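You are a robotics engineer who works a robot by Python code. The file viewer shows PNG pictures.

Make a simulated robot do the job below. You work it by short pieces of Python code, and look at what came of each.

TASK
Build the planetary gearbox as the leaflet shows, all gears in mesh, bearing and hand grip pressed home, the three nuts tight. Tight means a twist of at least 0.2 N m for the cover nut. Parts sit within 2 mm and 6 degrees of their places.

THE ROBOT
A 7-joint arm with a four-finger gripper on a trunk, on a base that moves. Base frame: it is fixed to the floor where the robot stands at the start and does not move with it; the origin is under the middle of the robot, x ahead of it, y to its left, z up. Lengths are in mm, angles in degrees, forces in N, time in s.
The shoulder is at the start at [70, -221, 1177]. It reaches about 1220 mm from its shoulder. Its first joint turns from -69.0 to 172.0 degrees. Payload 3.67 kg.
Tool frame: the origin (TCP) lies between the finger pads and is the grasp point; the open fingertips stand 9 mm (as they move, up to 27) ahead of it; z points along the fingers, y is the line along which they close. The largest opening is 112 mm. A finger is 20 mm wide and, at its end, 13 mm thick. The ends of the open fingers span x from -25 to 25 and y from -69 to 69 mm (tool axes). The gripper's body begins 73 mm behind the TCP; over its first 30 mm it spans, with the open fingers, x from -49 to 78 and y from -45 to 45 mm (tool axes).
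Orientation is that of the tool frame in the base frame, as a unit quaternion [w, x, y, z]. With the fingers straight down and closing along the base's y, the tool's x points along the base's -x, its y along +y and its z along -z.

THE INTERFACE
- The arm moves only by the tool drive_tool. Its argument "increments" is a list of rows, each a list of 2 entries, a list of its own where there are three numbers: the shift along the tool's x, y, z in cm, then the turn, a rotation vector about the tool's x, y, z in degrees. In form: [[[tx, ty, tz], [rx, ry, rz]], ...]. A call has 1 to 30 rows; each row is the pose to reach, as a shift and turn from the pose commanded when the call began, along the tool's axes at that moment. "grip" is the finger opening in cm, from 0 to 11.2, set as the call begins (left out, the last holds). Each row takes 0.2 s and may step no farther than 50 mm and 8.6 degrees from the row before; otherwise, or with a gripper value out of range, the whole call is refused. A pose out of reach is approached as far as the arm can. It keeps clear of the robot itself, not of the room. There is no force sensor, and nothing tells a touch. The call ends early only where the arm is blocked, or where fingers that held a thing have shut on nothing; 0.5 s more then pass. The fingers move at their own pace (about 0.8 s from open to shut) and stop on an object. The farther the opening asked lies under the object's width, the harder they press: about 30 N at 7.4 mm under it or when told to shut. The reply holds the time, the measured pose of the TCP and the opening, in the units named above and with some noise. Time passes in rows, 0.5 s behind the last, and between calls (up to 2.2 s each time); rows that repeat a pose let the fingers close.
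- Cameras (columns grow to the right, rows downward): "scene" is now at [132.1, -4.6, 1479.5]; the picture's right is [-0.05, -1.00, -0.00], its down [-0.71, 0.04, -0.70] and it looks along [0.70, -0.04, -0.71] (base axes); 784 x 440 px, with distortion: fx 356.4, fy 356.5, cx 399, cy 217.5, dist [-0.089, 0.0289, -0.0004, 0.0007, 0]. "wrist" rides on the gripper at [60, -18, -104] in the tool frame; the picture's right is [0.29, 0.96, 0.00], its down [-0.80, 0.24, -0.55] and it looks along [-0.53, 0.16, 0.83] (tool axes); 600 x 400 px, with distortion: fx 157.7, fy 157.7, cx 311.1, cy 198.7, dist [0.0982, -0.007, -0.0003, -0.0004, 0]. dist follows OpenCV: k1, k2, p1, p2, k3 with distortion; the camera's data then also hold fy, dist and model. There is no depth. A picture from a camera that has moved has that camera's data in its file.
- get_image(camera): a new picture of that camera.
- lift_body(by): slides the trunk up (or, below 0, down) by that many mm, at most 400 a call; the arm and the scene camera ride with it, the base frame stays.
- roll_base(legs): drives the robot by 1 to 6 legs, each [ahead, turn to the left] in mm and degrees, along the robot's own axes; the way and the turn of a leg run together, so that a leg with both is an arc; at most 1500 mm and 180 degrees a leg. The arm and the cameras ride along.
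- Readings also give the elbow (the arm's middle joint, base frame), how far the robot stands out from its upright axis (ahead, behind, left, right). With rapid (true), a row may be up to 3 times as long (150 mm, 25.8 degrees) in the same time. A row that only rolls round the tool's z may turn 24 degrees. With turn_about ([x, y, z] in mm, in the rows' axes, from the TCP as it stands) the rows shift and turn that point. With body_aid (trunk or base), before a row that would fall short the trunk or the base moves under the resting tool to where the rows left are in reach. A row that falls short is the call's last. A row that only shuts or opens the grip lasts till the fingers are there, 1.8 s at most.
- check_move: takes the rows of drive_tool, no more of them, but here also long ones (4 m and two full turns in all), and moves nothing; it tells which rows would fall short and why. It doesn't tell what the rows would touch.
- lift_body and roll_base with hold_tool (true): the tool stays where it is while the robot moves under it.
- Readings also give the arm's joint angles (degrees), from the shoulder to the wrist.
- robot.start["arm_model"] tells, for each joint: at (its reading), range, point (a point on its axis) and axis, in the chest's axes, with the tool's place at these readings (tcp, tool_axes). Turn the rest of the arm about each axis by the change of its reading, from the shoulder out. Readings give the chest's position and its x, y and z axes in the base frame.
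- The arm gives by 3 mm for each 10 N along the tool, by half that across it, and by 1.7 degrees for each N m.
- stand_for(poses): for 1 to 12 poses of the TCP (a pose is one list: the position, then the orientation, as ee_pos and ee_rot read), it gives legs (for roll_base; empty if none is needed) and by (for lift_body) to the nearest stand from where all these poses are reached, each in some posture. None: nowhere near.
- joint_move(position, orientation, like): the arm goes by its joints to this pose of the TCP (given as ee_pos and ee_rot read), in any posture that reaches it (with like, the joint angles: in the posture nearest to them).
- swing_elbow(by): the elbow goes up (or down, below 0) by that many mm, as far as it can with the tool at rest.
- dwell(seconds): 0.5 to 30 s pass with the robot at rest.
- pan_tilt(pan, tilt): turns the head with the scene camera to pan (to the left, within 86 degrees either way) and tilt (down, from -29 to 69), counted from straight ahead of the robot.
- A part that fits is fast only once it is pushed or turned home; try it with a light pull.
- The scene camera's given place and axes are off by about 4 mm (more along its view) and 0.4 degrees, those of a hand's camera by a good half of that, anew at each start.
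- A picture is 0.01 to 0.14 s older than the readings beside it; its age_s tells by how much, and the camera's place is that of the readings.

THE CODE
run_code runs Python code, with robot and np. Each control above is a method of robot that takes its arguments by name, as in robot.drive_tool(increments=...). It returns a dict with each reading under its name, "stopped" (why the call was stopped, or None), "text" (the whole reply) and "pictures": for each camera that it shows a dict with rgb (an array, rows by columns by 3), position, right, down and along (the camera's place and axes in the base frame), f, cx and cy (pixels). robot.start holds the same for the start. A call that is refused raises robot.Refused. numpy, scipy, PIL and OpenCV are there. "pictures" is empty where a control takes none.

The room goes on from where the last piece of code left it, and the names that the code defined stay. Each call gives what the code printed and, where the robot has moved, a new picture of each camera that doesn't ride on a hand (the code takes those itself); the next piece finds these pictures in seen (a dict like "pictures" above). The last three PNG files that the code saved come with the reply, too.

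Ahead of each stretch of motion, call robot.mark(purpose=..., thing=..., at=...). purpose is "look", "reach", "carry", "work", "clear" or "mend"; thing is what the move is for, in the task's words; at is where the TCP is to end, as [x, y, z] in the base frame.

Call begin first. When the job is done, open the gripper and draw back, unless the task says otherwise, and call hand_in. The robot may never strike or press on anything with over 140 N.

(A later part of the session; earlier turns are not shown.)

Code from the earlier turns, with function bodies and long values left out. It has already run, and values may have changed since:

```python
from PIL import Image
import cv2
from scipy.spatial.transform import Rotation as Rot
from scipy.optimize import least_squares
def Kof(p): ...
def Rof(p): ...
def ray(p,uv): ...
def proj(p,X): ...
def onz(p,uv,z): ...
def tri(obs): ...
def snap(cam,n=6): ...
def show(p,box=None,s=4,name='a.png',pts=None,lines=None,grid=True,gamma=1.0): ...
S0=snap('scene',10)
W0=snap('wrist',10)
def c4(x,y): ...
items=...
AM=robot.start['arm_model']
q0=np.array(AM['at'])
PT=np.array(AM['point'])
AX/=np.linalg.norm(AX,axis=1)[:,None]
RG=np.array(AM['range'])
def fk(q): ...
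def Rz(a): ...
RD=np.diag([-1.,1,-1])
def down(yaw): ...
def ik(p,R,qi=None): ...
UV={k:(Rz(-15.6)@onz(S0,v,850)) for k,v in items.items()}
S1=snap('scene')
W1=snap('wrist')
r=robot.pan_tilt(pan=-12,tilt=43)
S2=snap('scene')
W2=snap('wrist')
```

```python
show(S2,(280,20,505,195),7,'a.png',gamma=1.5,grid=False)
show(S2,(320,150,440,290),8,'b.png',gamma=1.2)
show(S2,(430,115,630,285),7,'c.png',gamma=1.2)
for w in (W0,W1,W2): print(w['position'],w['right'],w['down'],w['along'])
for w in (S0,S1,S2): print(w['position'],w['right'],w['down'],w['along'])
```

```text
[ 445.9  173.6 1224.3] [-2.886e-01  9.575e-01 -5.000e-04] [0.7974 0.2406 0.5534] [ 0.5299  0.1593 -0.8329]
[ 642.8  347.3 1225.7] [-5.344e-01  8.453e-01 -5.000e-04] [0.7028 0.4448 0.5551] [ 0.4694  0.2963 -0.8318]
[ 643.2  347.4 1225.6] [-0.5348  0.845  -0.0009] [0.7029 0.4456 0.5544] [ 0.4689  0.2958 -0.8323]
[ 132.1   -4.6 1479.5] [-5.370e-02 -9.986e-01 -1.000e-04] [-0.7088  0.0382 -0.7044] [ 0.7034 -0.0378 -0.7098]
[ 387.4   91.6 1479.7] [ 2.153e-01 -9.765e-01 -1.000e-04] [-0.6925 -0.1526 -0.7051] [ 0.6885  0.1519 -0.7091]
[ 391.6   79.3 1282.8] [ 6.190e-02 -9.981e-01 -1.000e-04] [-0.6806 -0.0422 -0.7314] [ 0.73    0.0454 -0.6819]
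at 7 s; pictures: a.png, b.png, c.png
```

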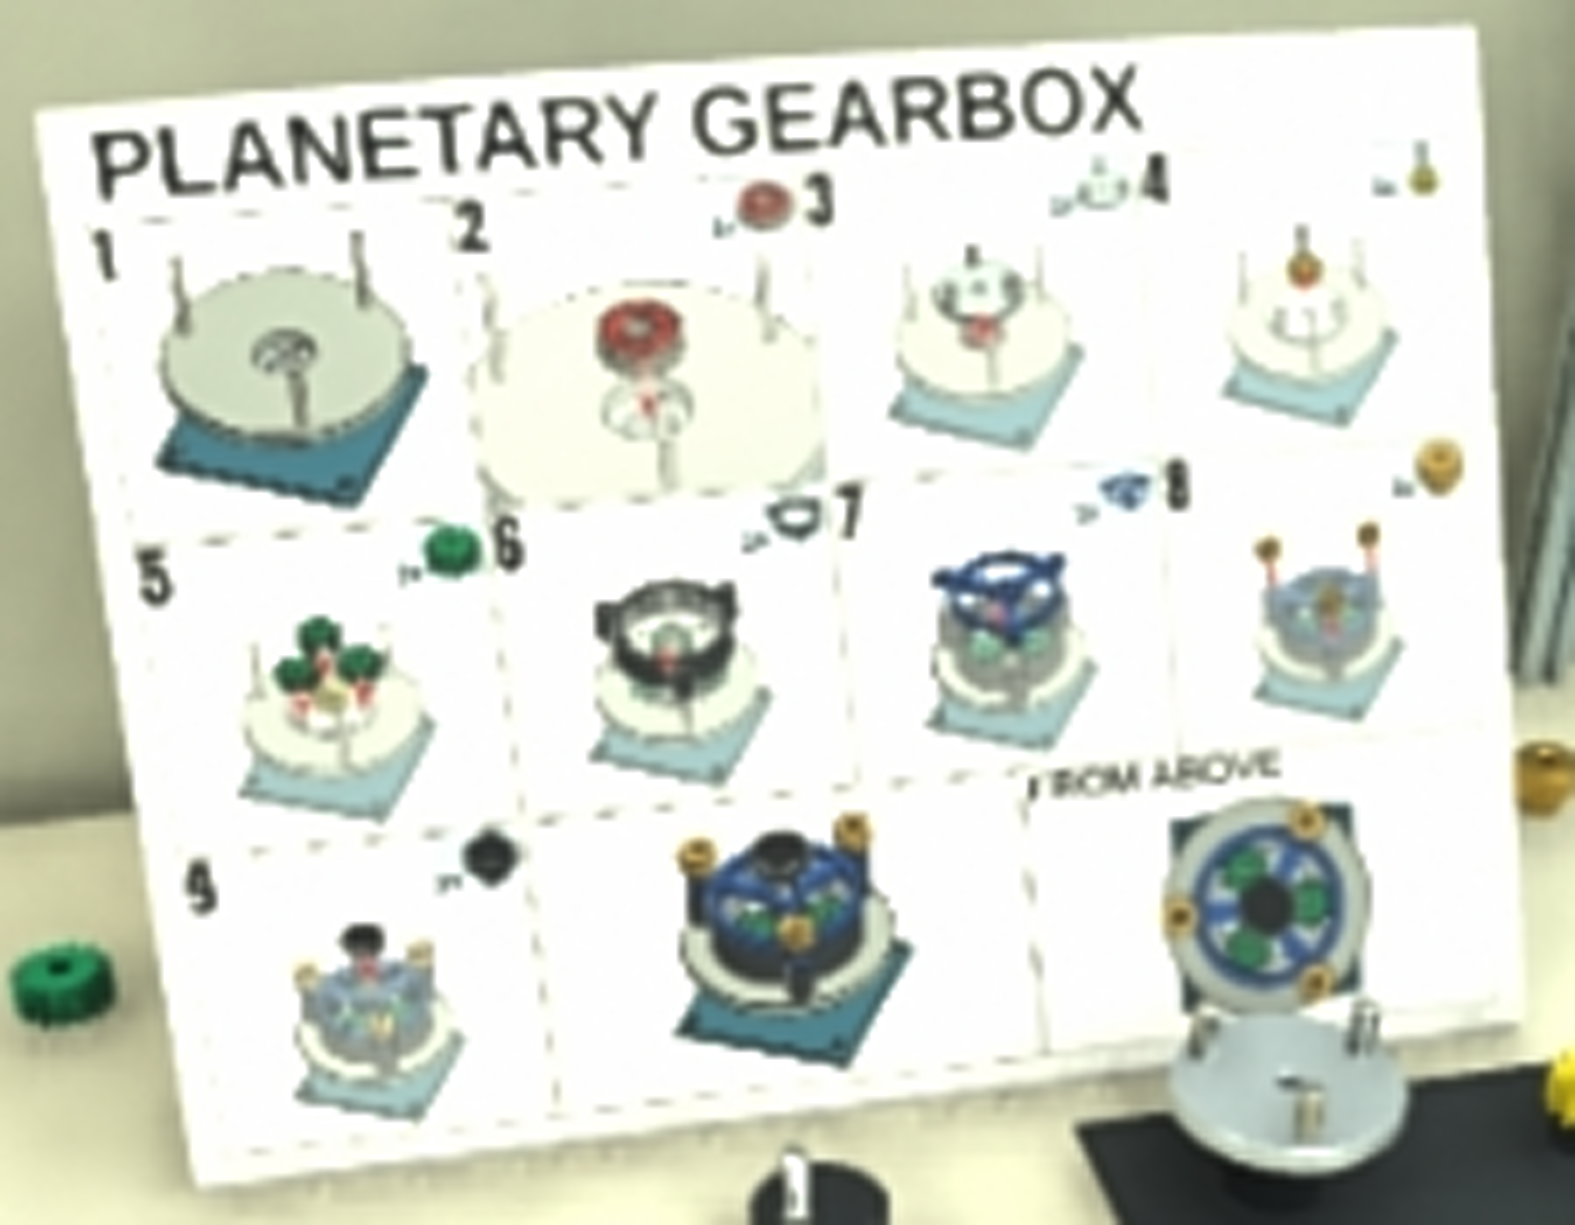

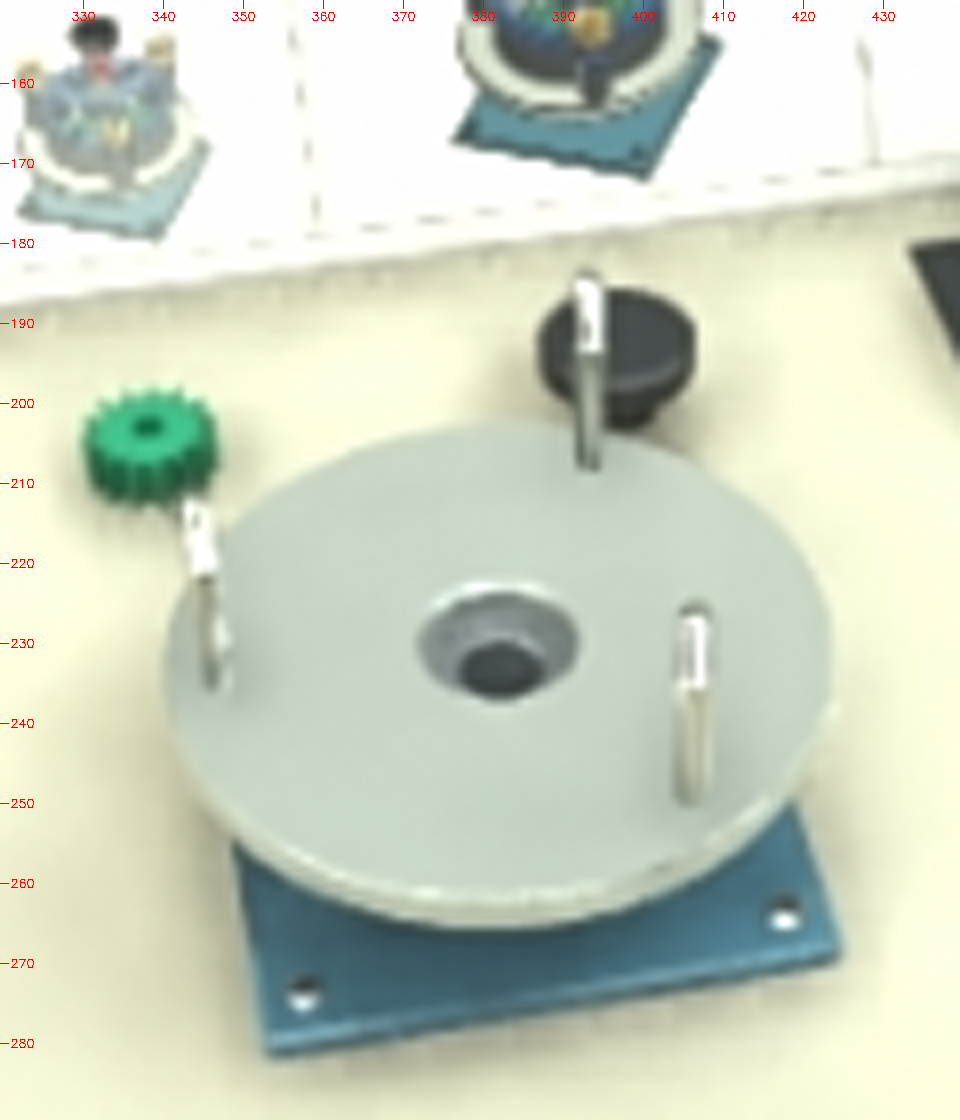

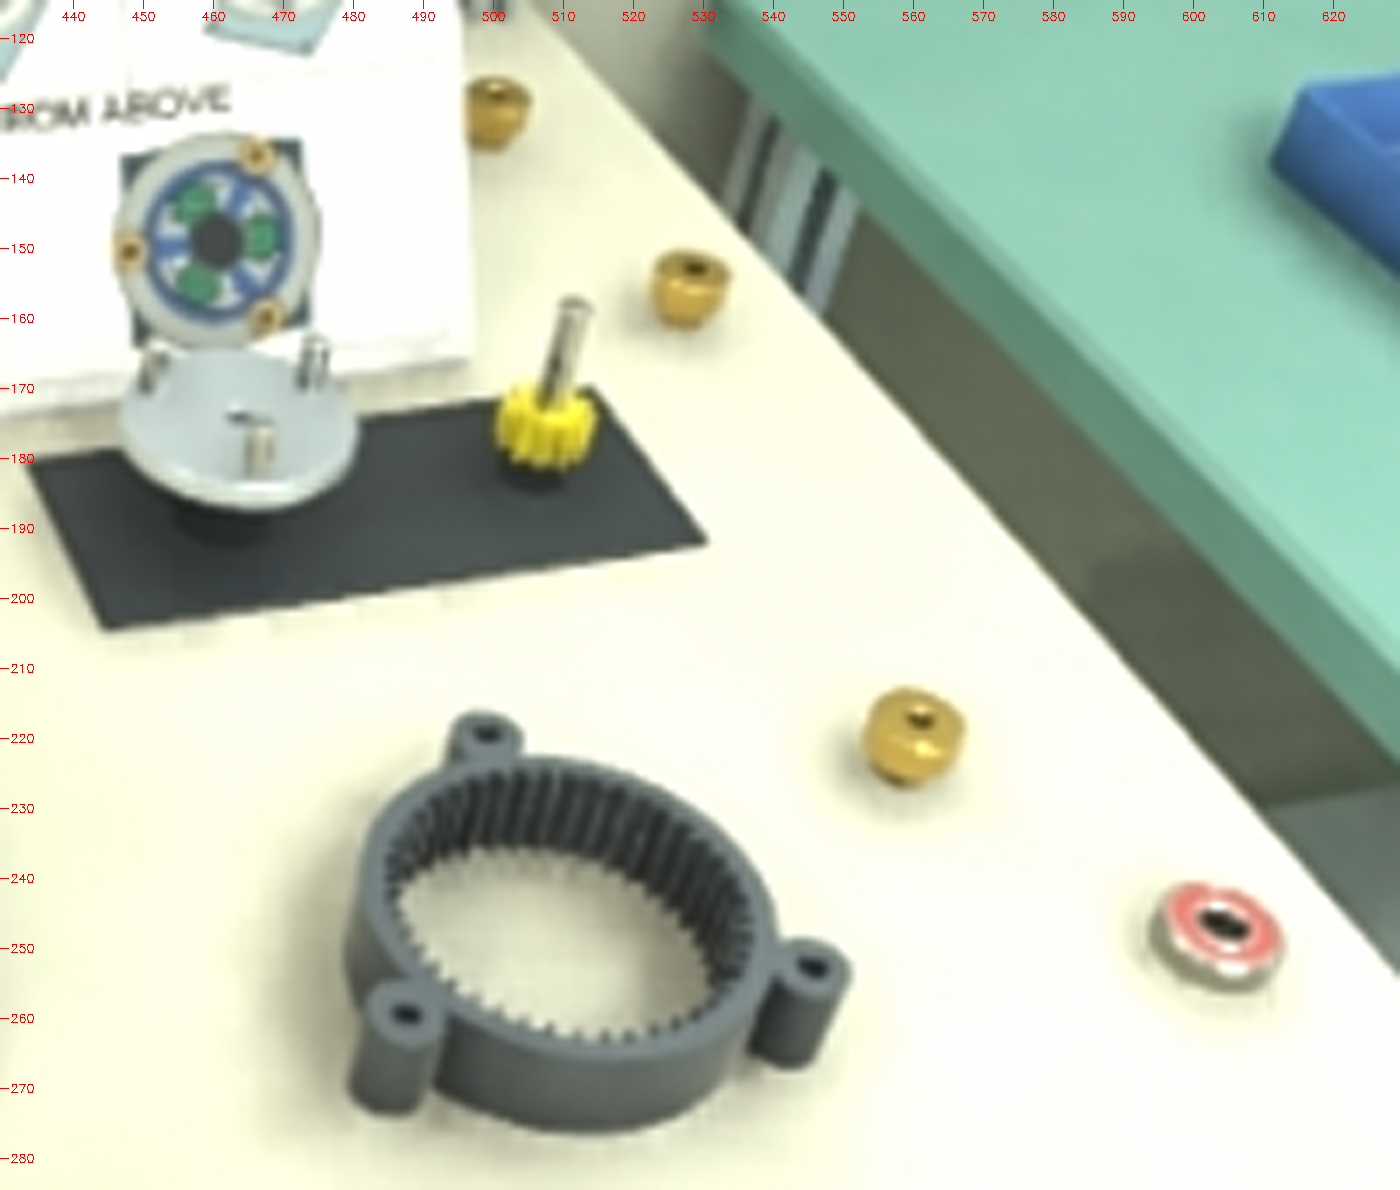

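```python
from scipy.ndimage import map_coordinates, gaussian_filter1d
def circ(c,r,a=None,R=None):
    a=np.radians(np.arange(0,361,6) if a is None else np.asarray(a,float))
    P=np.c_[r*np.cos(a),r*np.sin(a),0*a]
    if R is not None: P=P@R.T
    return P+np.asarray(c,float)
def samp(p,uv):
    if 'spl' not in p:
        from scipy.ndimage import spline_filter
        p['spl']=[spline_filter(p['rgb'][...,k].astype(float),3) for k in range(3)]
    return np.stack([map_coordinates(s,[uv[...,1],uv[...,0]],order=3,prefilter=False,mode='nearest') for s in p['spl']],-1)
def edges(p,uv,n,w=3,th=4,sig=None):
    t=np.arange(-w-.5,w+.51,.1)
    v=samp(p,uv[:,None]+n[:,None]*t[None,:,None])
    g=np.linalg.norm(gaussian_filter1d(v,3,axis=1,order=1),axis=2)*10/np.sqrt(3)
    gw=g*np.exp(-.5*(t/(sig or w*1.2))**2)
    pk=np.zeros_like(g,bool); pk[:,5:-5]=(g[:,5:-5]>=g[:,4:-6])&(g[:,5:-5]>=g[:,6:-4])
    i=np.argmax(gw*pk,1); k=np.arange(len(uv))
    H,Wd=p['rgb'].shape[:2]
    ok=pk[k,i]&(g[k,i]>th)&(uv[:,0]>2)&(uv[:,1]>2)&(uv[:,0]<Wd-3)&(uv[:,1]<H-3)
    return uv+n*t[i][:,None],ok,g[k,i]
def cedges(p,c,r,a,w=3,th=4,R=None,cam=None):
    cam=cam or p
    a=np.asarray(a,float);uv=proj(cam,circ(c,r,a,R));tg=proj(cam,circ(c,r,a+.1,R))-uv
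    n=np.c_[tg[:,1],-tg[:,0]];n/=np.linalg.norm(n,axis=1)[:,None]
    e,ok,g=edges(p,uv,n,w,th)
    return a[ok],e[ok],n[ok]
def ortho(p,c,half,z,res=0.2,name=None,circles=(),pts=(),gamma=1,cam=None):
    # top view: up = +x, left = +y
    t=np.arange(-half,half,res);Y,X=np.meshgrid(c[1]-t,c[0]-t)
    uv=proj(cam or p,np.stack([X,Y,0*X+z],-1)).astype(np.float32)
    im=cv2.remap(p['rgb'].astype(np.float32),uv[...,0],uv[...,1],cv2.INTER_CUBIC)
    im=(255*(np.clip(im,0,255)/255)**gamma).astype(np.uint8).copy()
    T=lambda P:np.c_[(c[1]-P[:,1]+half)/res,(c[0]-P[:,0]+half)/res]
    for cc,r in circles: cv2.polylines(im,[np.round(T(circ([cc[0],cc[1],z],r))*16).astype(np.int32)],False,(255,0,255),1,cv2.LINE_AA,4)
    for q in pts:
        X,Y=T(np.array([q]))[0];cv2.drawMarker(im,(int(round(X)),int(round(Y))),(255,0,255),cv2.MARKER_CROSS,9,1)
    if name: Image.fromarray(im).save(name)
    return im
def save(name,*ims):
    h=max(i.shape[0] for i in ims)
    Image.fromarray(np.hstack([np.pad(i,((0,h-i.shape[0]),(0,4),(0,0))) for i in ims])).save(name)
print(tri([(S0,c4(720,683)),(S2,(382,229.5)),(W0,(261.5,223.1)),(W2,(156,94.5))]))
print(tri([(S0,(250,252.7)),(S2,(253,302.6)),(W0,(333.5,196.9)),(W2,(288.2,93.2))]))
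for a,b in [((346.3,235.5),(195,109.5)),((393.2,207.3),(144,120)),((405.8,249),(122.5,48)),((344,212.5),(175.5,111.5)),((393.2,184.3),(115,123.7)),((406.5,226),(79,37))]:
    print(tri([(S2,a),(W2,b)]))
print('bear',tri([(S0,(477.8,200.7)),(S2,(604.4,246.5))]))
print('corner',tri([(S0,c4(1430,768)),(S2,(654,284))]))
save('a.png',*[ortho(p,(770,130),80,897,0.35) for p in (S1,S2,W2)])
```

```text
(array([797.4027763 , 130.80401828, 876.13190779]), [array([1.41, 0.76]), array([ 0.77, -0.19]), array([1.25, 1.87]), array([ 0.5 , -1.83])])
(array([671.06254405, 313.12088175, 836.02468244]), [array([1.73, 0.27]), array([0.75, 0.13]), array([0.98, 1.21]), array([ 1.03, -0.84])])
(array([785.97801035, 186.93347139, 873.64578972]), [array([ 1.12, -1.64]), array([ 1.76, -0.63])])
(array([856.01151286, 117.21191433, 875.38835715]), [array([ 0.6 , -1.15]), array([ 1.42, -0.46])])
(array([761.48767978,  90.68016598, 874.04731376]), [array([ 0.72, -1.19]), array([ 1.71, -0.31])])
(array([785.98022956, 185.86464425, 922.97041725]), [array([ 0.89, -1.43]), array([ 1.73, -0.58])])
(array([855.67337578, 116.81745426, 925.75177355]), [array([ 0.52, -1.13]), array([ 1.64, -0.51])])
(array([761.03752519,  90.02865131, 925.1503739 ]), [array([ 0.96, -1.78]), array([ 3.15, -0.42])])
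bear (array([ 821.41128381, -253.01856735,  834.51387321]), [array([-0.09,  0.49]), array([ 0.21, -0.73])])
corner (array([ 752.91143422, -317.54868897,  821.58492068]), [array([-0.11,  0.42]), array([ 0.23, -0.64])])
at 7 s; pictures: a.png
```

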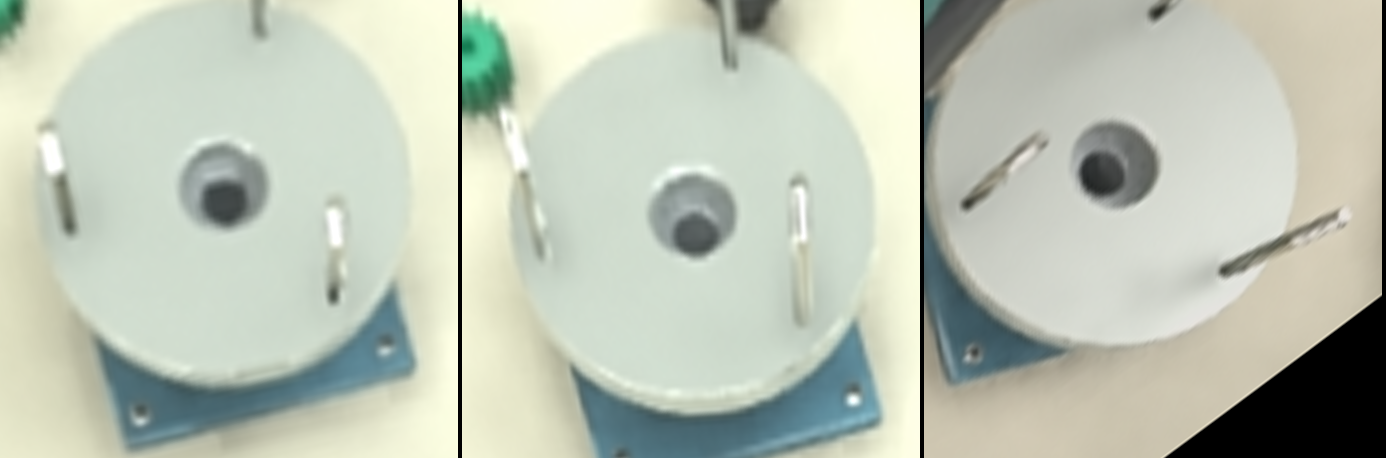

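```python
def q2R(q): return Rot.from_quat([q[1],q[2],q[3],q[0]]).as_matrix()
ST={'p':np.array([695.5,382.1,1122.6]),'R':down(15.6),'g':11.2}
LOG=[]
def rows_of(poses):
    return [[list(map(float,ST['R'].T@(np.asarray(p)-ST['p'])/10)),list(map(float,np.degrees(Rot.from_matrix(ST['R'].T@R).as_rotvec())))] for p,R in poses]
def send(poses,grip=None,quiet=False,**kw):
    if grip is not None: kw['grip']=grip/10; ST['g']=grip/10
    r=robot.drive_tool(increments=rows_of(poses),**kw)
    ST['p']=np.array(poses[-1][0],float);ST['R']=poses[-1][1];ST['r']=r
    e=np.array(r['ee_pos'])-ST['p'];er=np.degrees(Rot.from_matrix(q2R(r['ee_rot'])@ST['R'].T).as_rotvec())
    LOG.append((r['t'],ST['p'].copy(),ST['R'].copy(),e,er,r['finger_gap'],r['joint angles'],r['chest position']))
    if not quiet: print('t',r['t'],'cmd',np.round(ST['p'],1),'err',np.round(e,1),np.round(er,2),'gap',r['finger_gap'],'q',np.round(r['joint angles']).astype(int),'chest z',r['chest position'][2])
    if r['stopped']: print('STOPPED',r['text']); raise RuntimeError('stopped')
    return r
def plan(wps,v=42,w=7.5,blend=30,ease=True):
    P=[ST['p']]+[np.array(p,float) for p,R in wps];Rs=[ST['R']]
    for p,R in wps: Rs.append(Rs[-1] if R is None else R)
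    P=np.array(P);n=len(P)
    L=np.array([max(np.linalg.norm(P[i+1]-P[i]),np.degrees(Rot.from_matrix(Rs[i].T@Rs[i+1]).magnitude())*v/w,1e-6) for i in range(n-1)]);S=np.r_[0,np.cumsum(L)]
    from scipy.spatial.transform import Slerp
    sl=Slerp(S,Rot.from_matrix(Rs))
    lin=lambda s:np.array([np.interp(s,S,P[:,k]) for k in range(3)])
    def at(s):
        for i in range(1,n-1):
            b=min(blend,L[i-1]/2,L[i]/2)
            if abs(s-S[i])<b:
                t=(s-S[i]+b)/(2*b);return (1-t)**2*lin(S[i]-b)+2*t*(1-t)*P[i]+t*t*lin(S[i]+b)
        return lin(s)
    for N in range(1,200):
        k=np.arange(N);wt=np.minimum(1,np.minimum(k+1,N-k)/2.5) if ease else np.ones(N)
        if S[-1]*wt.max()/wt.sum()<=v*wt.max()+1e-6: break
    ss=np.clip(np.cumsum(wt)/wt.sum()*S[-1],0,S[-1])
    return [(at(s),sl(s).as_matrix()) for s in ss]
def go(*wps,grip=None,**kw):
    ps=plan(wps,**kw)
    for i in range(0,len(ps),30): r=send(ps[i:i+30],grip if i==0 else None)
    return r
PIC={}
def look(name,n=6,scene=True):
    w=snap('wrist',n);w['cmd']=(ST['p'].copy(),ST['R'].copy());w['r']={k:v for k,v in ST['r'].items() if k!='pictures'};PIC['w'+name]=w
    if scene: s=snap('scene',n);s['cmd']=w['cmd'];s['r']=w['r'];PIC['s'+name]=s;return w,s
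    return w
robot.mark(purpose='reach',thing='bearing',at=[821,-253,880])
r=go(([830,130,975],down(3)))
print(r['text'],r['pictures'].keys())
w,s=look('3');show(w,None,2.5,'w.png');print(w['position'],q2R(r['ee_rot']).T@(w['position']-r['ee_pos']))
```

```text
t 9.7 cmd [830. 130. 975.] err [ 1.2 -3.2 -5. ] [-0.01  0.23  0.09] gap 111.7 q [158  22  35 121 -36 -59  62] chest z 976.3
t: 9.7
ee_pos: [831.2, 126.8, 970.0]
ee_rot: [-0.002, -0.027, 1.0, 0.0]
finger_gap: 111.7
joint angles: [158.2, 22.4, 35.3, 120.7, -36.1, -58.6, 62.4]
elbow: [636.1, -248.5, 1417.7]
joints allow a turn about the tool's z of: [140.0, -260.0]
trunk travel left (down, up): [-425.0, 415.0]
robot x, y, heading: [261.2, 61.0, 15.5]
stands out: [635.0, 280.0, 300.0, 491.0]
chest position: [259.6, 61.0, 976.3]
chest axes: [[0.9635, 0.2679, -0.0001], [-0.2679, 0.9635, 0.0002], [0.0001, -0.0001, 1.0]]
head pan, tilt: [-12.0, 43.0] dict_keys([])
[ 771.7  106.2 1074. ] [  60.94011739  -17.34811683 -103.75911977]
at 10 s; pictures: scene, w.png
```

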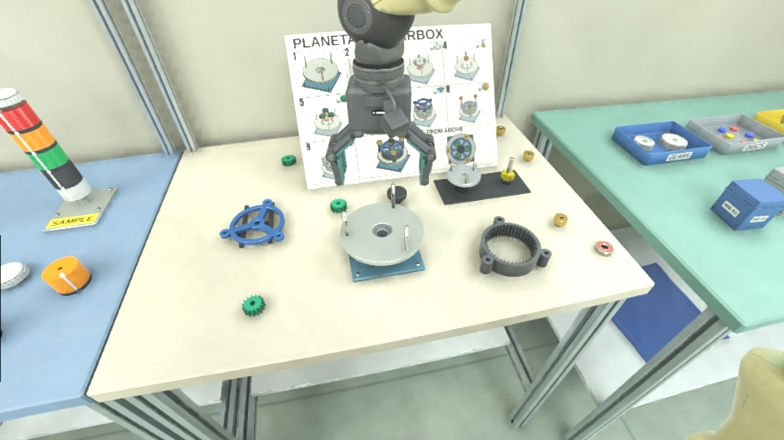

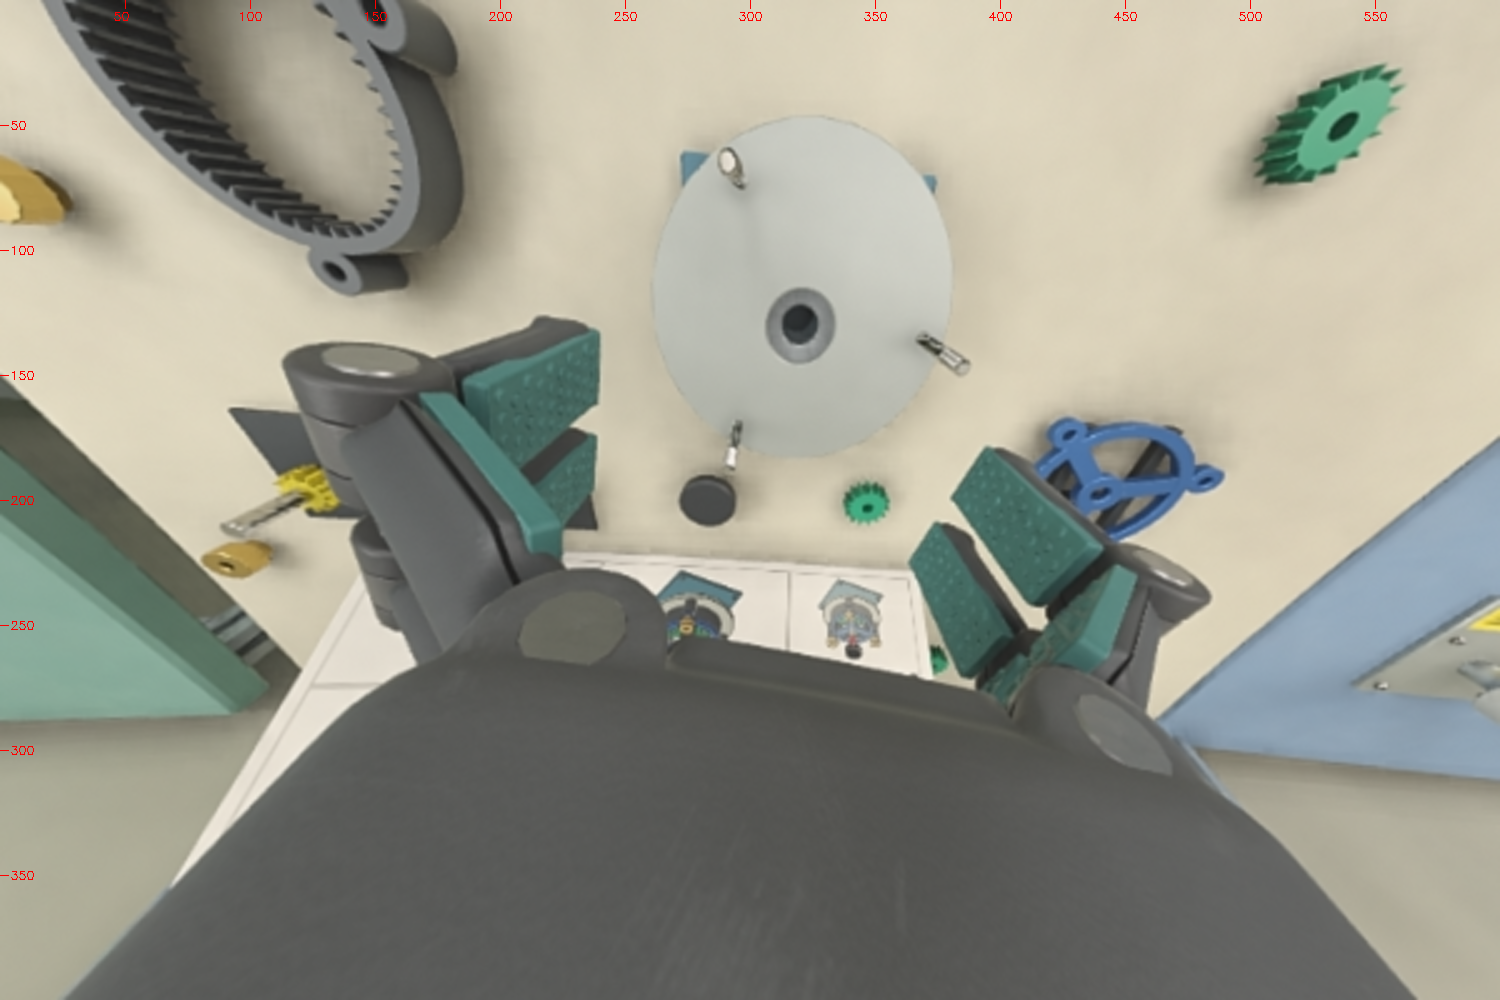

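```python
r=robot.get_image(camera='wrist');print(r['text'],r['taken'])
w2=snap('wrist');print(w2['position'],w['position'],w['sd'])
print(np.abs(w2['rgb']-w['rgb']).mean())
g1=cv2.cvtColor(w['rgb'][30:215,250:390],cv2.COLOR_RGB2GRAY);g2=cv2.cvtColor(w2['rgb'][30:215,250:390],cv2.COLOR_RGB2GRAY)
print(cv2.findTransformECC(g1,g2,np.eye(2,3,dtype=np.float32),cv2.MOTION_AFFINE))
def fkb(r):
    a,b,_=fk(np.array(r['joint angles']));C=np.array(r['chest axes']).T
    return C@a+r['chest position'],C@b
print(fkb(ST['r']))
```

```text
taken 
[ 771.7  106.2 1074. ] [ 771.7  106.2 1074. ] [1.13686838e-13 0.00000000e+00 0.00000000e+00]
3.8869457
(0.9999854362369796, array([[ 1.0000086e+00,  4.8053048e-06, -7.5839891e-04],
       [-1.4783163e-05,  9.9999571e-01, -1.2399182e-03]], dtype=float32))
(array([829.92506037, 127.92645305, 971.78492986]), array([[-0.99850211, -0.05559569, -0.00236814],
       [-0.05559255,  0.99850413, -0.00137803],
       [ 0.0024872 , -0.00117551, -0.99999627]]))
at 10 s; pictures: none, as the robot has not moved
```

```python
robot.mark(purpose='reach',thing='bearing',at=[821,-253,885])
r=go(([826,-80,975],down(-8)),([821,-253,915],down(-15)),([821,-253,885],down(-15)),grip=46,blend=50)
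w,s=look('4');show(w,None,2.5,'w.png');print(w['position'],q2R(r['ee_rot']).T@(w['position']-r['ee_pos']),fkb(r)[0])
show(s,(540,150,720,290),7,'s.png')
```

```text
t 12.7 cmd [ 821. -253.  885.] err [0.  0.4 2.3] [ 0.2  -0.26  0.18] gap 45.9 q [ 163   92   37  133  -78 -106   74] chest z 977.6
[ 757.  -254.5  991. ] [  61.02729354  -17.73985638 -103.99166764] [ 821.85311339 -253.61836575  887.37083472]
at 13 s; pictures: scene, w.png, s.png
```

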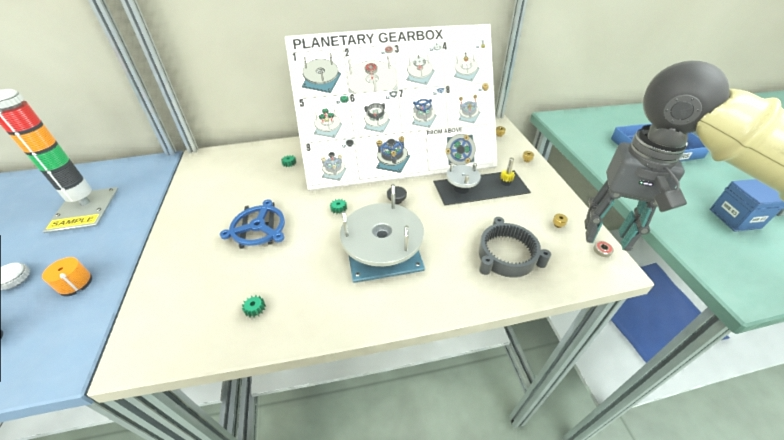

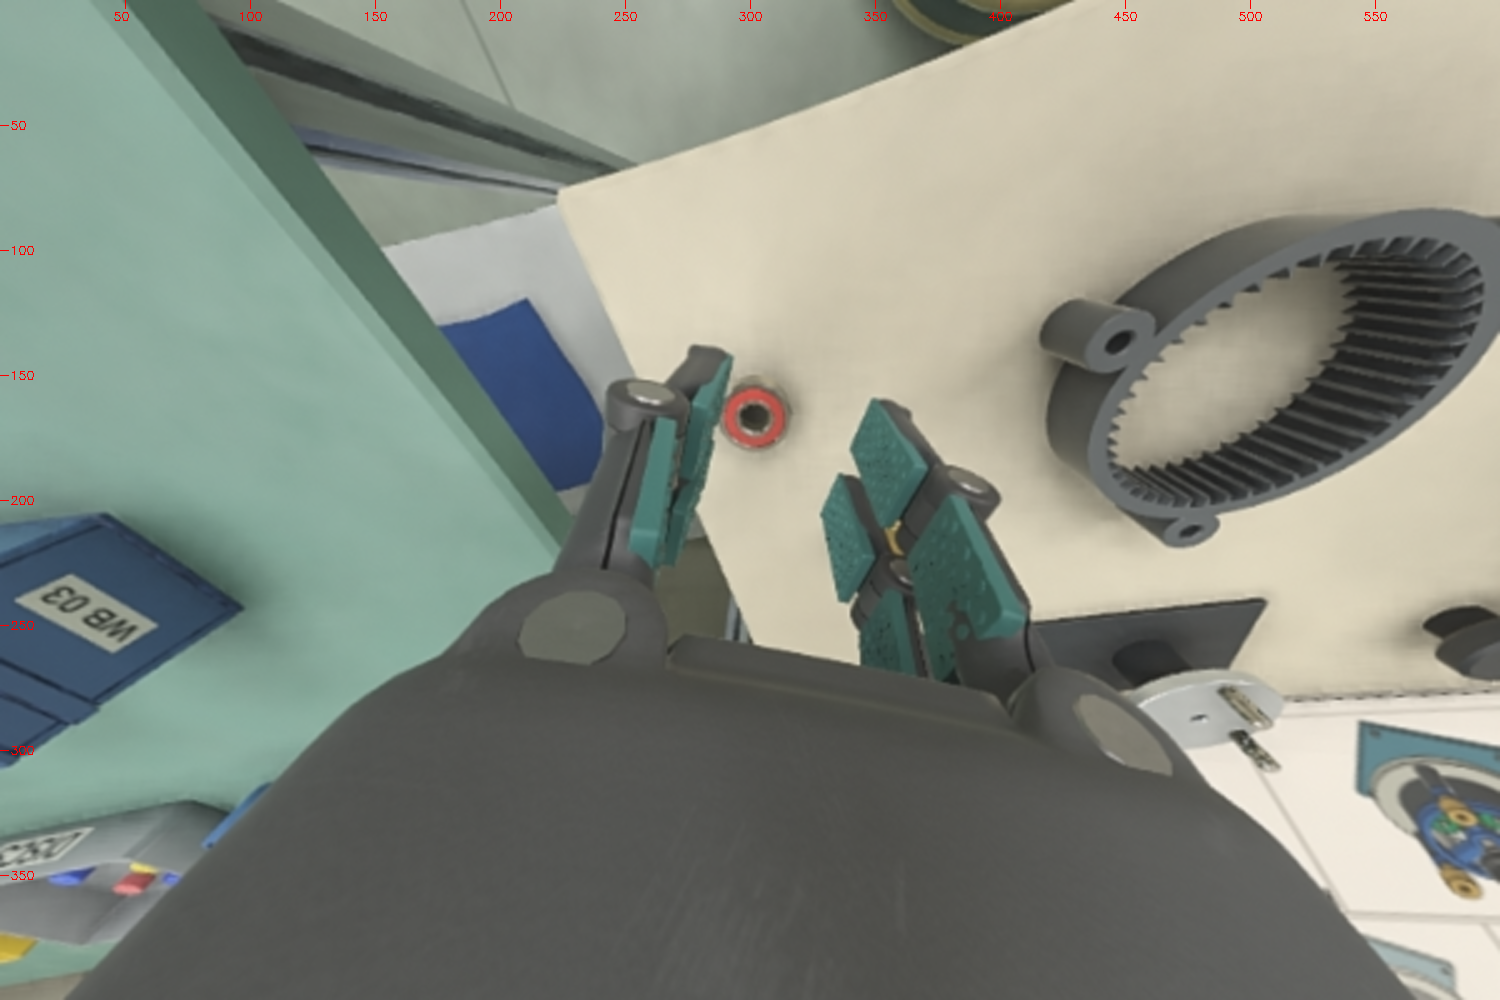

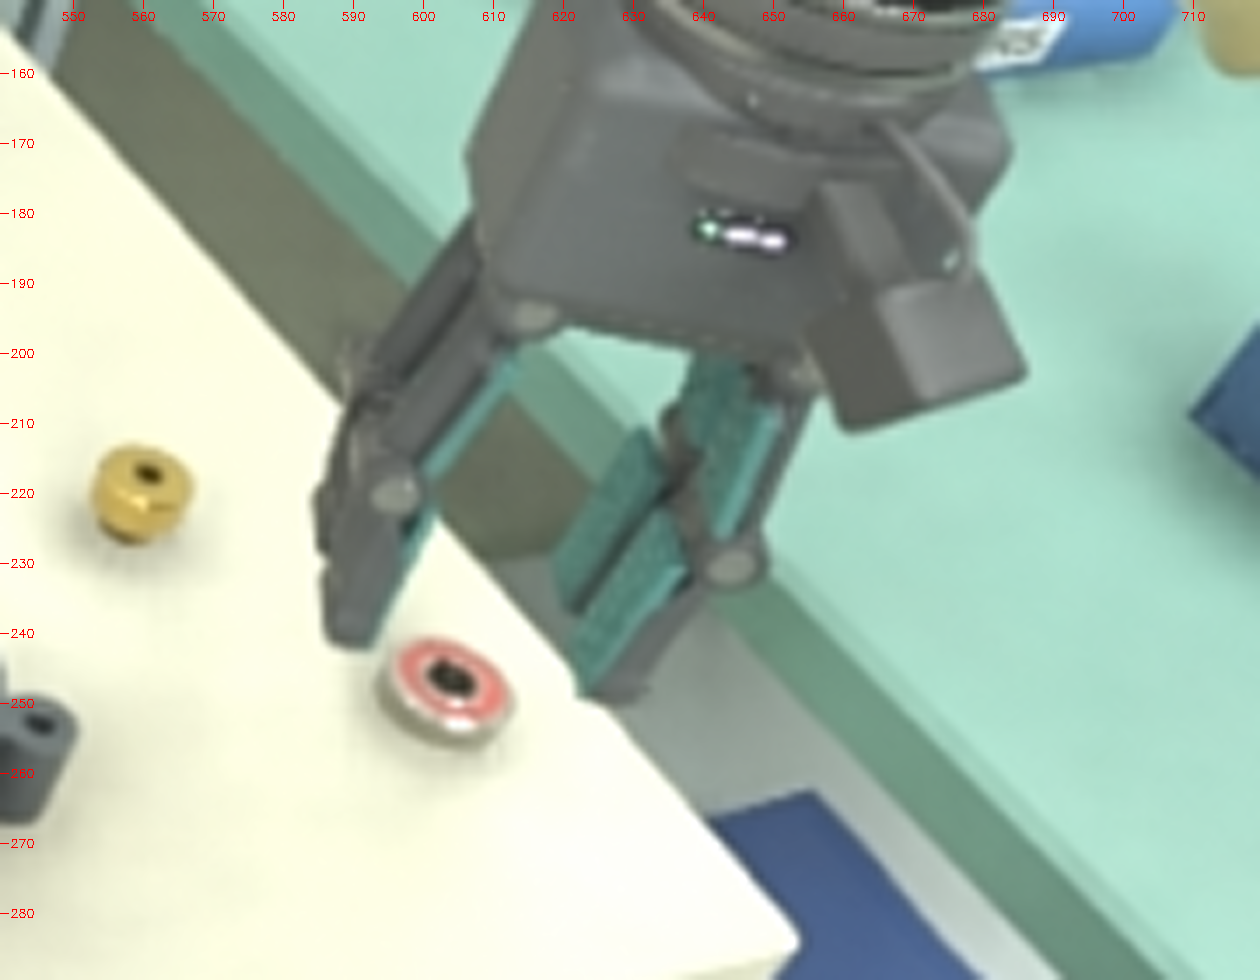

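```python
PIC.update(s0=S0,s1=S1,s2=S2,w0=W0,w2=W2)
w3=PIC['w3'];w4=PIC['w4']
f=lambda x,y:(x/2.5-.5,y/2.5-.5)
man={'earR':[('s2',(545.7,252.6)),('w4',f(1119,341))],'earB':[('s2',(499.3,219.4)),('w4',f(1190,530)),('w3',f(335,270))],'earF':[('s2',(487.6,259.4)),('w3',f(374,12))],
'bear':[('s2',(604.4,246.5)),('w4',f(755,418))],'g1':[('s2',(253,302.6)),('w3',f(1343,126)),('w2',(288.2,93.2))],'g2':[('s2',(338,203)),('w3',f(867,504))],
'hole':[('s2',(382,229.5)),('w3',f(801,326)),('w2',(156,94.5))],'knob':[('s2',(396.8,191.5)),('w3',f(707,502))],'covC':[('s2',(256.8,222)),('w3',f(1100,493)),('w2',f(691,433))],
'covL':[('s2',(224.5,233)),('w3',f(1207,478)),('w2',f(747,435))],'covR':[('s2',(279.3,236)),('w3',f(1067,432)),('w2',f(657,382))],'covB':[('s2',(267.5,201.5)),('w2',f(668,473))],
'nut2':[('s2',(528.8,152.8)),('w3',f(228,565))],'carr':[('s2',(463.8,174)),('w4',f(1199,717)),('w2',f(128,327))],'g3':[('s2',(288,158.5)),('w2',f(624,558))]}
FP={}
for k,v in man.items():
    X,e=tri([(PIC[n],uv) for n,uv in v]);FP[k]=X;print(k,np.round(X,1),e)
FP['nut1']=onz(S2,(561,217.5),FP['nut2'][2])
rows=[]
for n in ['s0','s1','s2','s3','s4','w0','w2','w3','w4']:
    rows.append(np.hstack([cv2.putText(ortho(PIC[n],X,18,X[2],0.36),n+k,(2,10),0,.35,(255,0,0)) for k,X in FP.items()]))
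Image.fromarray(np.vstack(rows)).save('a.png')
```

```text
earR [ 788.9 -138.8  844.9] [array([0.35, 0.71]), array([0.56, 1.42])]
earB [863.8 -74.3 847.8] [array([ 1.63, -0.1 ]), array([1.51, 0.62]), array([3.73, 0.97])]
earF [769.2 -41.2 848.7] [array([ 1.31, -0.91]), array([3.87, 0.67])]
bear [ 828.  -261.3  823.1] [array([0.98, 1.03]), array([1.23, 1.79])]
g1 [672.8 313.2 834.6] [array([ 1.36, -0.36]), array([ 1.28, -0.48]), array([0.75, 0.14])]
g2 [907.3 227.6 830.4] [array([1.37, 0.92]), array([1.29, 1.18])]
hole [801.8 129.8 872.9] [array([ 1.73, -0.66]), array([ 1.64, -0.17]), array([1.11, 0.32])]
knob [932.8 114.3 846.8] [array([ 1.5 , -0.13]), array([1.71, 0.26])]
covC [840.9 364.6 837.1] [array([ 2.22, -0.08]), array([1.43, 0.46]), array([0.95, 0.07])]
covL [811.2 415.8 835.5] [array([ 2.02, -0.26]), array([1.1 , 0.43]), array([ 0.97, -0.09])]
covR [811.2 313.9 835. ] [array([ 1.77, -0.34]), array([ 1.18, -0.15]), array([0.84, 0.23])]
covB [893.2 362.7 844.4] [array([ 0.82, -0.99]), array([ 0.81, -0.43])]
nut2 [1087.  -170.4  849.8] [array([ 0.05, -0.22]), array([ 0.33, -0.27])]
carr [978.8 -17.9 862. ] [array([ 1.81, -0.31]), array([2.03, 1.01]), array([3.74, 0.74])]
g3 [1038.2  366.1  845.3] [array([ 0.27, -0.48]), array([ 0.35, -0.26])]
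at 13 s; pictures: a.png
```

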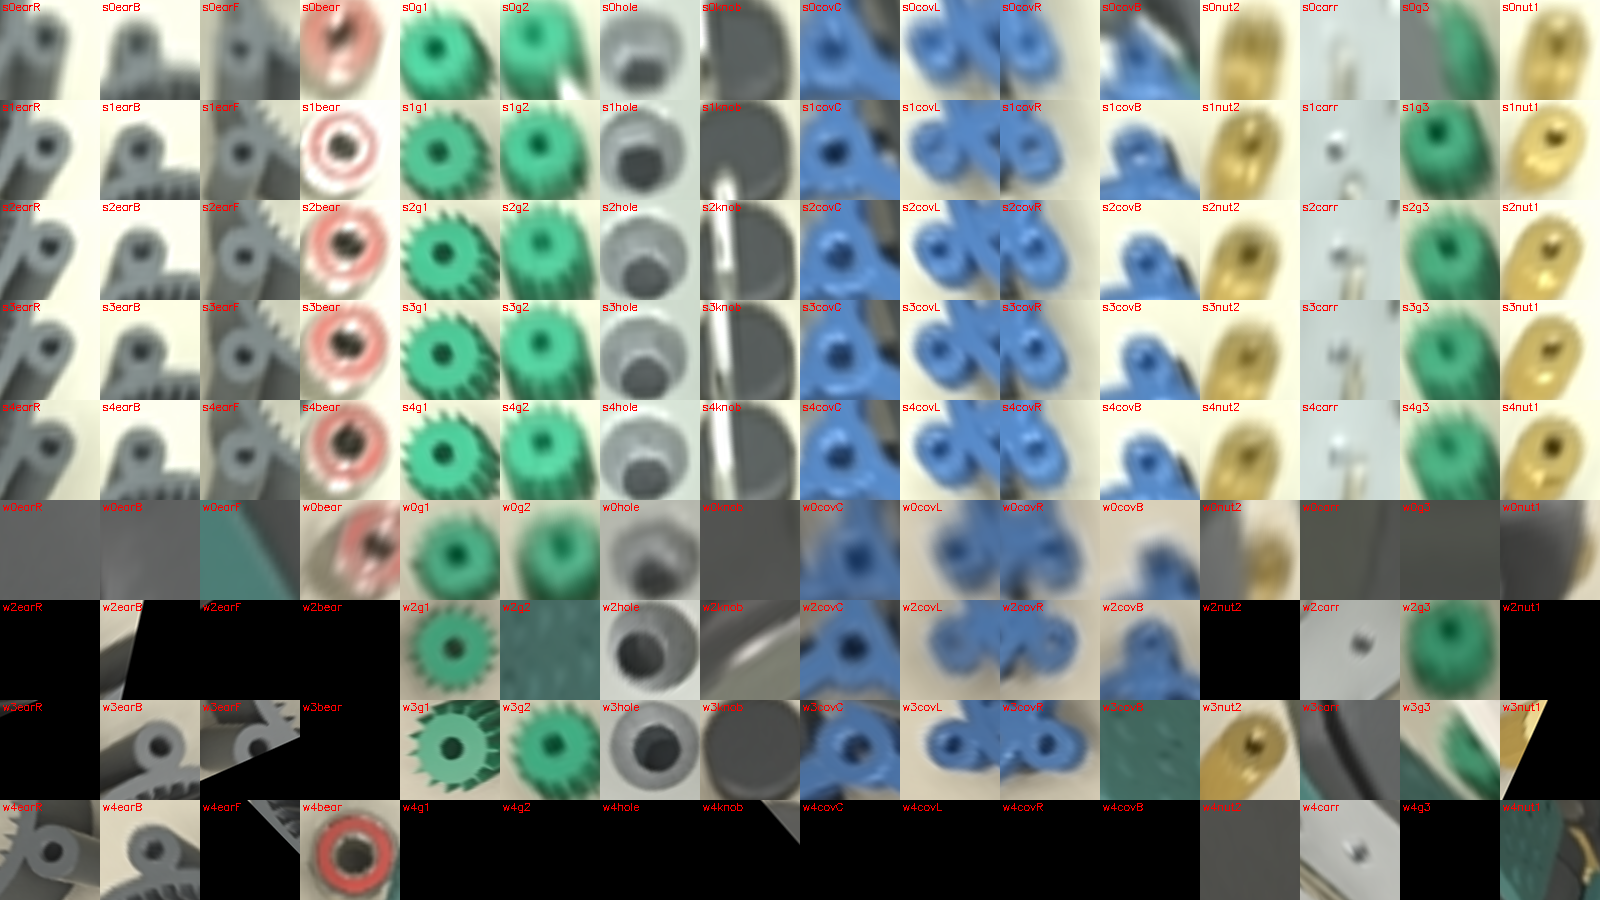

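```python
from scipy.ndimage import gaussian_filter
def blob(p,X,cam=None,rad=3,sr=6):
    cam=cam or p;res=.1;half=16
    im=ortho(p,X,half,X[2],res,cam=cam).astype(float).mean(2)
    d=gaussian_filter(im,rad*.55/res)-gaussian_filter(im,rad*.9/res)
    n=len(d);yy,xx=np.mgrid[:n,:n];m=np.hypot(yy-n/2,xx-n/2)*res<sr
    i,j=np.unravel_index(np.argmin(np.where(m,d,1e9)),d.shape)
    return proj(cam,[X[0]+half-i*res,X[1]+half-j*res,X[2]])
def fitc(p,X,r,a=None,cam=None,ws=(3,2,1.2,1),fixr=False,th=3):
    cam=cam or p.get('cam',p);X=np.array(X,float);a=np.arange(0,360,4.) if a is None else a
    for w_ in ws:
        aa,e,n=cedges(p,X,r,a,w_,th,cam=cam)
        Q=onz(cam,e,X[2])[:,:2];sc=np.linalg.norm(onz(cam,e+n,X[2])[:,:2]-Q,axis=1)
        s=least_squares(lambda v:(np.linalg.norm(Q-v[:2],axis=1)-(r if fixr else v[2]))/sc,[X[0],X[1],r],loss='cauchy',f_scale=w_*.2)
        X[:2]=s.x[:2];r=r if fixr else s.x[2]
    return X,r,np.median(np.abs(s.fun)),len(e)
OBS=[]
use={'s0':'earR earB earF g1 g2 covC covL covR hole','s1':'earR earB earF g1 g2 covC g3 nut1 nut2 bear hole','s2':'earR earB earF g1 g2 covC covL covR covB g3 nut1 nut2 bear hole',
'w0':'g1 g2 covC hole','w2':'g1 covC g3 carr hole','w3':'earB g1 g2 covL covR nut2 hole','w4':'earR earB carr bear'}
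use['s3']=use['s4']=use['s2']
for n,ks in use.items():
    for k in ks.split():
        p=PIC[n]
        if k=='hole': X,rr,e,_=fitc(p,FP[k],15.5);uv=proj(p,X);print(n,k,np.round(X,1),round(rr,2),round(e,2))
        elif k=='bear': uv=blob(p,FP[k],rad=5.5)
        else: uv=blob(p,FP[k])
        OBS.append((n,k,uv,.25))
def adj(p,d,m=None):
    q={k:p[k] for k in('f','fy','cx','cy','dist')};R=Rof(p);o=np.array(p['position'],float)
    if m is not None: o=o+R@m[:3];R=R@Rot.from_rotvec(np.radians(m[3:6])).as_matrix()
    o=o+d[:3];R=Rot.from_rotvec(np.radians(d[3:6])).as_matrix()@R
    q.update(position=o,right=R[:,0],down=R[:,1],along=R[:,2])
    if m is not None and len(m)>6:
        q['f']=q['f']*(1+m[6]/100);q['fy']=q['fy']*(1+m[6]/100);q['cx']=q['cx']+m[7];q['cy']=q['cy']+m[8];q['dist']=q['dist']+np.array([m[9]/100,0,0,0,0])
    return q
def bundle(intr=(.3,1,1,.2)):
    ns=sorted({o[0] for o in OBS});ks=sorted({o[1] for o in OBS})
    def un(x): return {'s':x[:10],'w':x[10:20]},dict(zip(ns,x[20:20+6*len(ns)].reshape(-1,6))),dict(zip(ks,x[20+6*len(ns):].reshape(-1,3)))
    def f(x):
        M,D,P=un(x);C={n:adj(PIC[n],D[n],M[n[0]]) for n in ns}
        r=[(proj(C[n],P[k])-uv)/s for n,k,uv,s in OBS]
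        r+=[M['s']/np.r_[3,3,5,.3,.3,.3,intr],M['w']/np.r_[2,2,3,.2,.2,.2,intr]]+[D[n]/[1,1,1,.08,.08,.08] for n in ns]
        for grp in (['earR','earB','earF'],['g1','g2','g3'],['nut1','nut2'],['covL','covR','covB']):
            r.append(np.diff([P[k][2] for k in grp])/.2)
        return np.concatenate(r)
    s=least_squares(f,np.r_[np.zeros(20+6*len(ns)),np.ravel([FP[k] for k in ks])],loss='soft_l1',f_scale=1.5)
    M,D,P=un(s.x);sd=un(np.sqrt(np.diag(np.linalg.inv(s.jac.T@s.jac))))
    print(s.cost,len(OBS))
    for k in M:print(k,np.round(M[k],2),np.round(sd[0][k],2))
    for k in D:print(k,np.round(D[k],2))
    for k in P:print(k,np.round(P[k],1),np.round(sd[2][k],1))
    print([(o[0],o[1],np.round(e*o[3],1)) for o,e in zip(OBS,s.fun[:2*len(OBS)].reshape(-1,2)) if np.abs(e).max()>2])
    return M,D,P
np.set_printoptions(suppress=True,linewidth=180)
M,D,P=bundle()
show(w4,(260,125,390,255),8,'a.png')
```

```text
s0 hole [801.6 133.9 872.9] 15.5 0.11
s1 hole [800.9 133.6 872.9] 16.06 0.1
s2 hole [798.7 132.4 872.9] 15.76 0.18
w0 hole [798.4 127.  872.9] 15.24 0.15
w2 hole [803.2 128.8 872.9] 16.51 0.19
w3 hole [803.4 128.2 872.9] 16.14 0.1
s3 hole [798.8 132.5 872.9] 15.64 0.19
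s4 hole [798.6 132.2 872.9] 15.74 0.18
72.46082429663332 82
s [ 0.08 -2.22 -1.05 -0.18  0.24  0.06 -0.14 -0.69 -0.26 -0.15] [1.92 2.11 2.81 0.16 0.16 0.12 0.27 0.93 0.91 0.22]
w [ 0.98 -1.08  0.85 -0.1   0.04  0.06 -0.03 -0.25 -0.28 -0.02] [1.75 1.84 2.61 0.14 0.11 0.12 0.27 0.51 0.58 0.16]
s0 [-0.75 -0.38  0.29  0.11 -0.01 -0.05]
s1 [ 0.01 -0.09 -0.46  0.02 -0.02  0.  ]
s2 [ 0.18  0.18  0.27 -0.05  0.01  0.02]
s3 [ 0.11  0.22  0.16 -0.05  0.    0.  ]
s4 [ 0.48  0.14 -0.05 -0.02  0.02  0.  ]
w0 [ 0.33  0.24  0.15  0.01 -0.02 -0.  ]
w2 [-0.39 -0.18 -0.39  0.02  0.02  0.  ]
w3 [-0.54 -0.41  0.39 -0.03  0.02 -0.05]
w4 [ 0.51  0.26 -0.38 -0.   -0.03  0.05]
bear [ 823.2 -261.4  829.8] [2.5 2.1 3. ]
carr [978.1 -19.2 861.2] [2.6 2.2 2.7]
covB [899.6 365.8 834.6] [2.8 2.5 2.9]
covC [841.2 365.9 835.2] [2.8 2.3 3.1]
covL [812.4 416.6 834.6] [2.5 2.5 2.9]
covR [812.3 315.6 834.6] [2.5 2.2 2.9]
earB [863.  -75.8 848.2] [2.4 2.  2.7]
earF [767.5 -43.3 848.2] [2.2 1.9 2.7]
earR [ 787.2 -141.9  848.2] [2.3 1.9 2.7]
g1 [672.3 313.7 834. ] [2.2 2.  2.8]
g2 [906.2 225.5 834. ] [2.7 2.2 2.9]
g3 [1054.7  369.3  834. ] [3.3 2.7 2.9]
hole [802.8 129.3 869.3] [2.3 1.9 2.7]
nut1 [ 883.  -196.2  841.1] [2.7 2.2 3. ]
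nut2 [1098.3 -181.1  841.1] [3.4 2.6 3. ]
[('s0', 'covL', array([-2.8, -1.1])), ('s0', 'covR', array([-2., -2.])), ('s2', 'covC', array([-0.9,  0.2]))]
at 13 s; pictures: a.png
```

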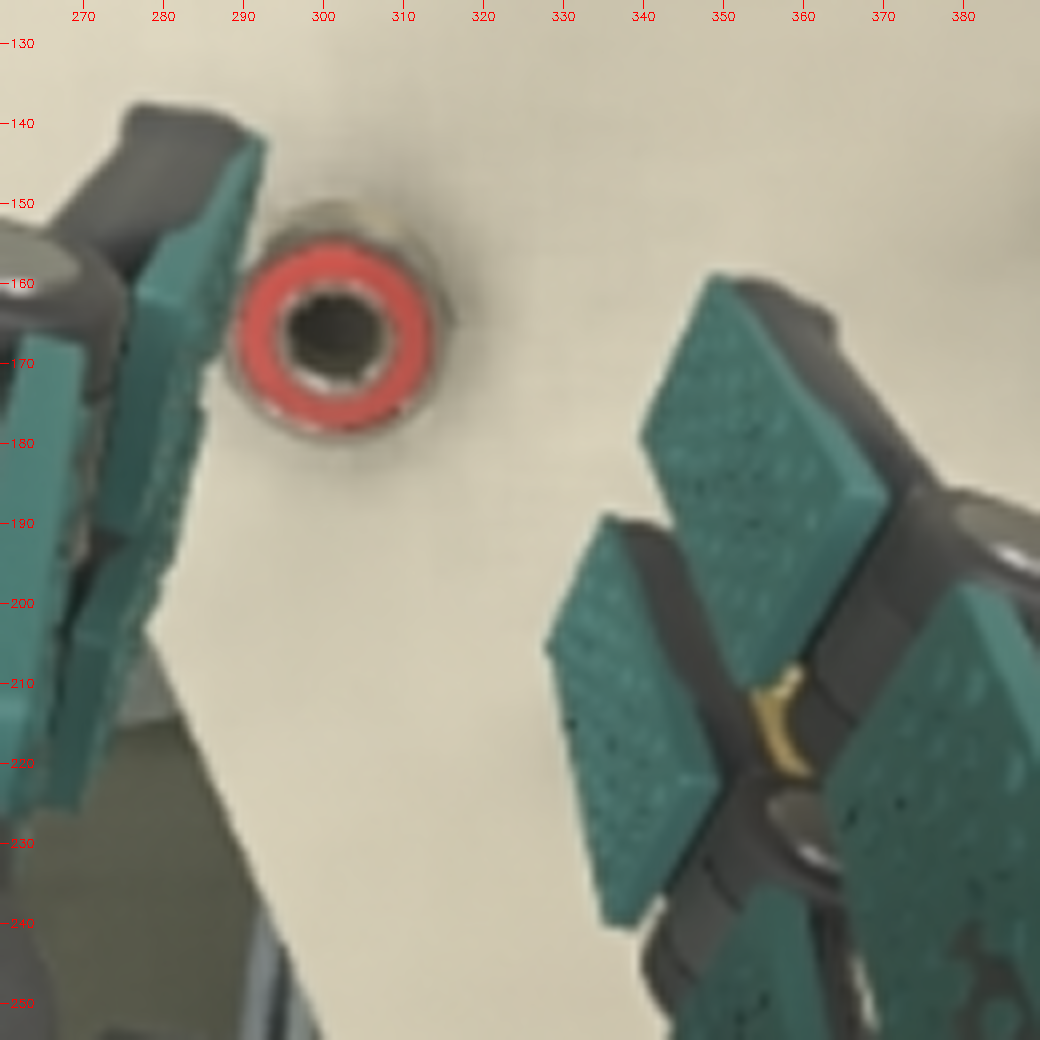

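```python
a=show(w3,(175,118,250,215),10,None);b=show(w3,(355,170,450,280),10,None);save('a.png',a,b)
a=show(W0,(175,118,250,215),10,None);b=show(W0,(355,170,450,280),10,None);save('b.png',a,b)
for n in ['w3','w4']:
    p=PIC[n];R=q2R(p['r']['ee_rot']);print(R.T@Rof(p));pf,Rf=fkb(p['r']);print(Rf.T@Rof(p),Rf.T@(p['position']-pf))
```

```text
[[ 0.29037692 -0.79574034 -0.53148711]
 [ 0.95690782  0.243177    0.15872107]
 [ 0.00294468 -0.55467311  0.83206314]]
[[ 0.28883428 -0.79701372 -0.53051586]
 [ 0.95743198  0.24117655  0.15893598]
 [ 0.00119455 -0.55376194  0.8326742 ]] [  59.59990351  -18.57704507 -102.04686371]
[[ 0.28781219 -0.79918868 -0.5276946 ]
 [ 0.95768526  0.24118911  0.15705654]
 [ 0.00175638 -0.55056813  0.83478839]]
[[ 0.28816258 -0.79732548 -0.53031167]
 [ 0.95757896  0.24048571  0.15876106]
 [ 0.00100086 -0.55357878  0.83279669]] [  62.43951402  -17.18475064 -103.68933875]
at 13 s; pictures: a.png, b.png
```

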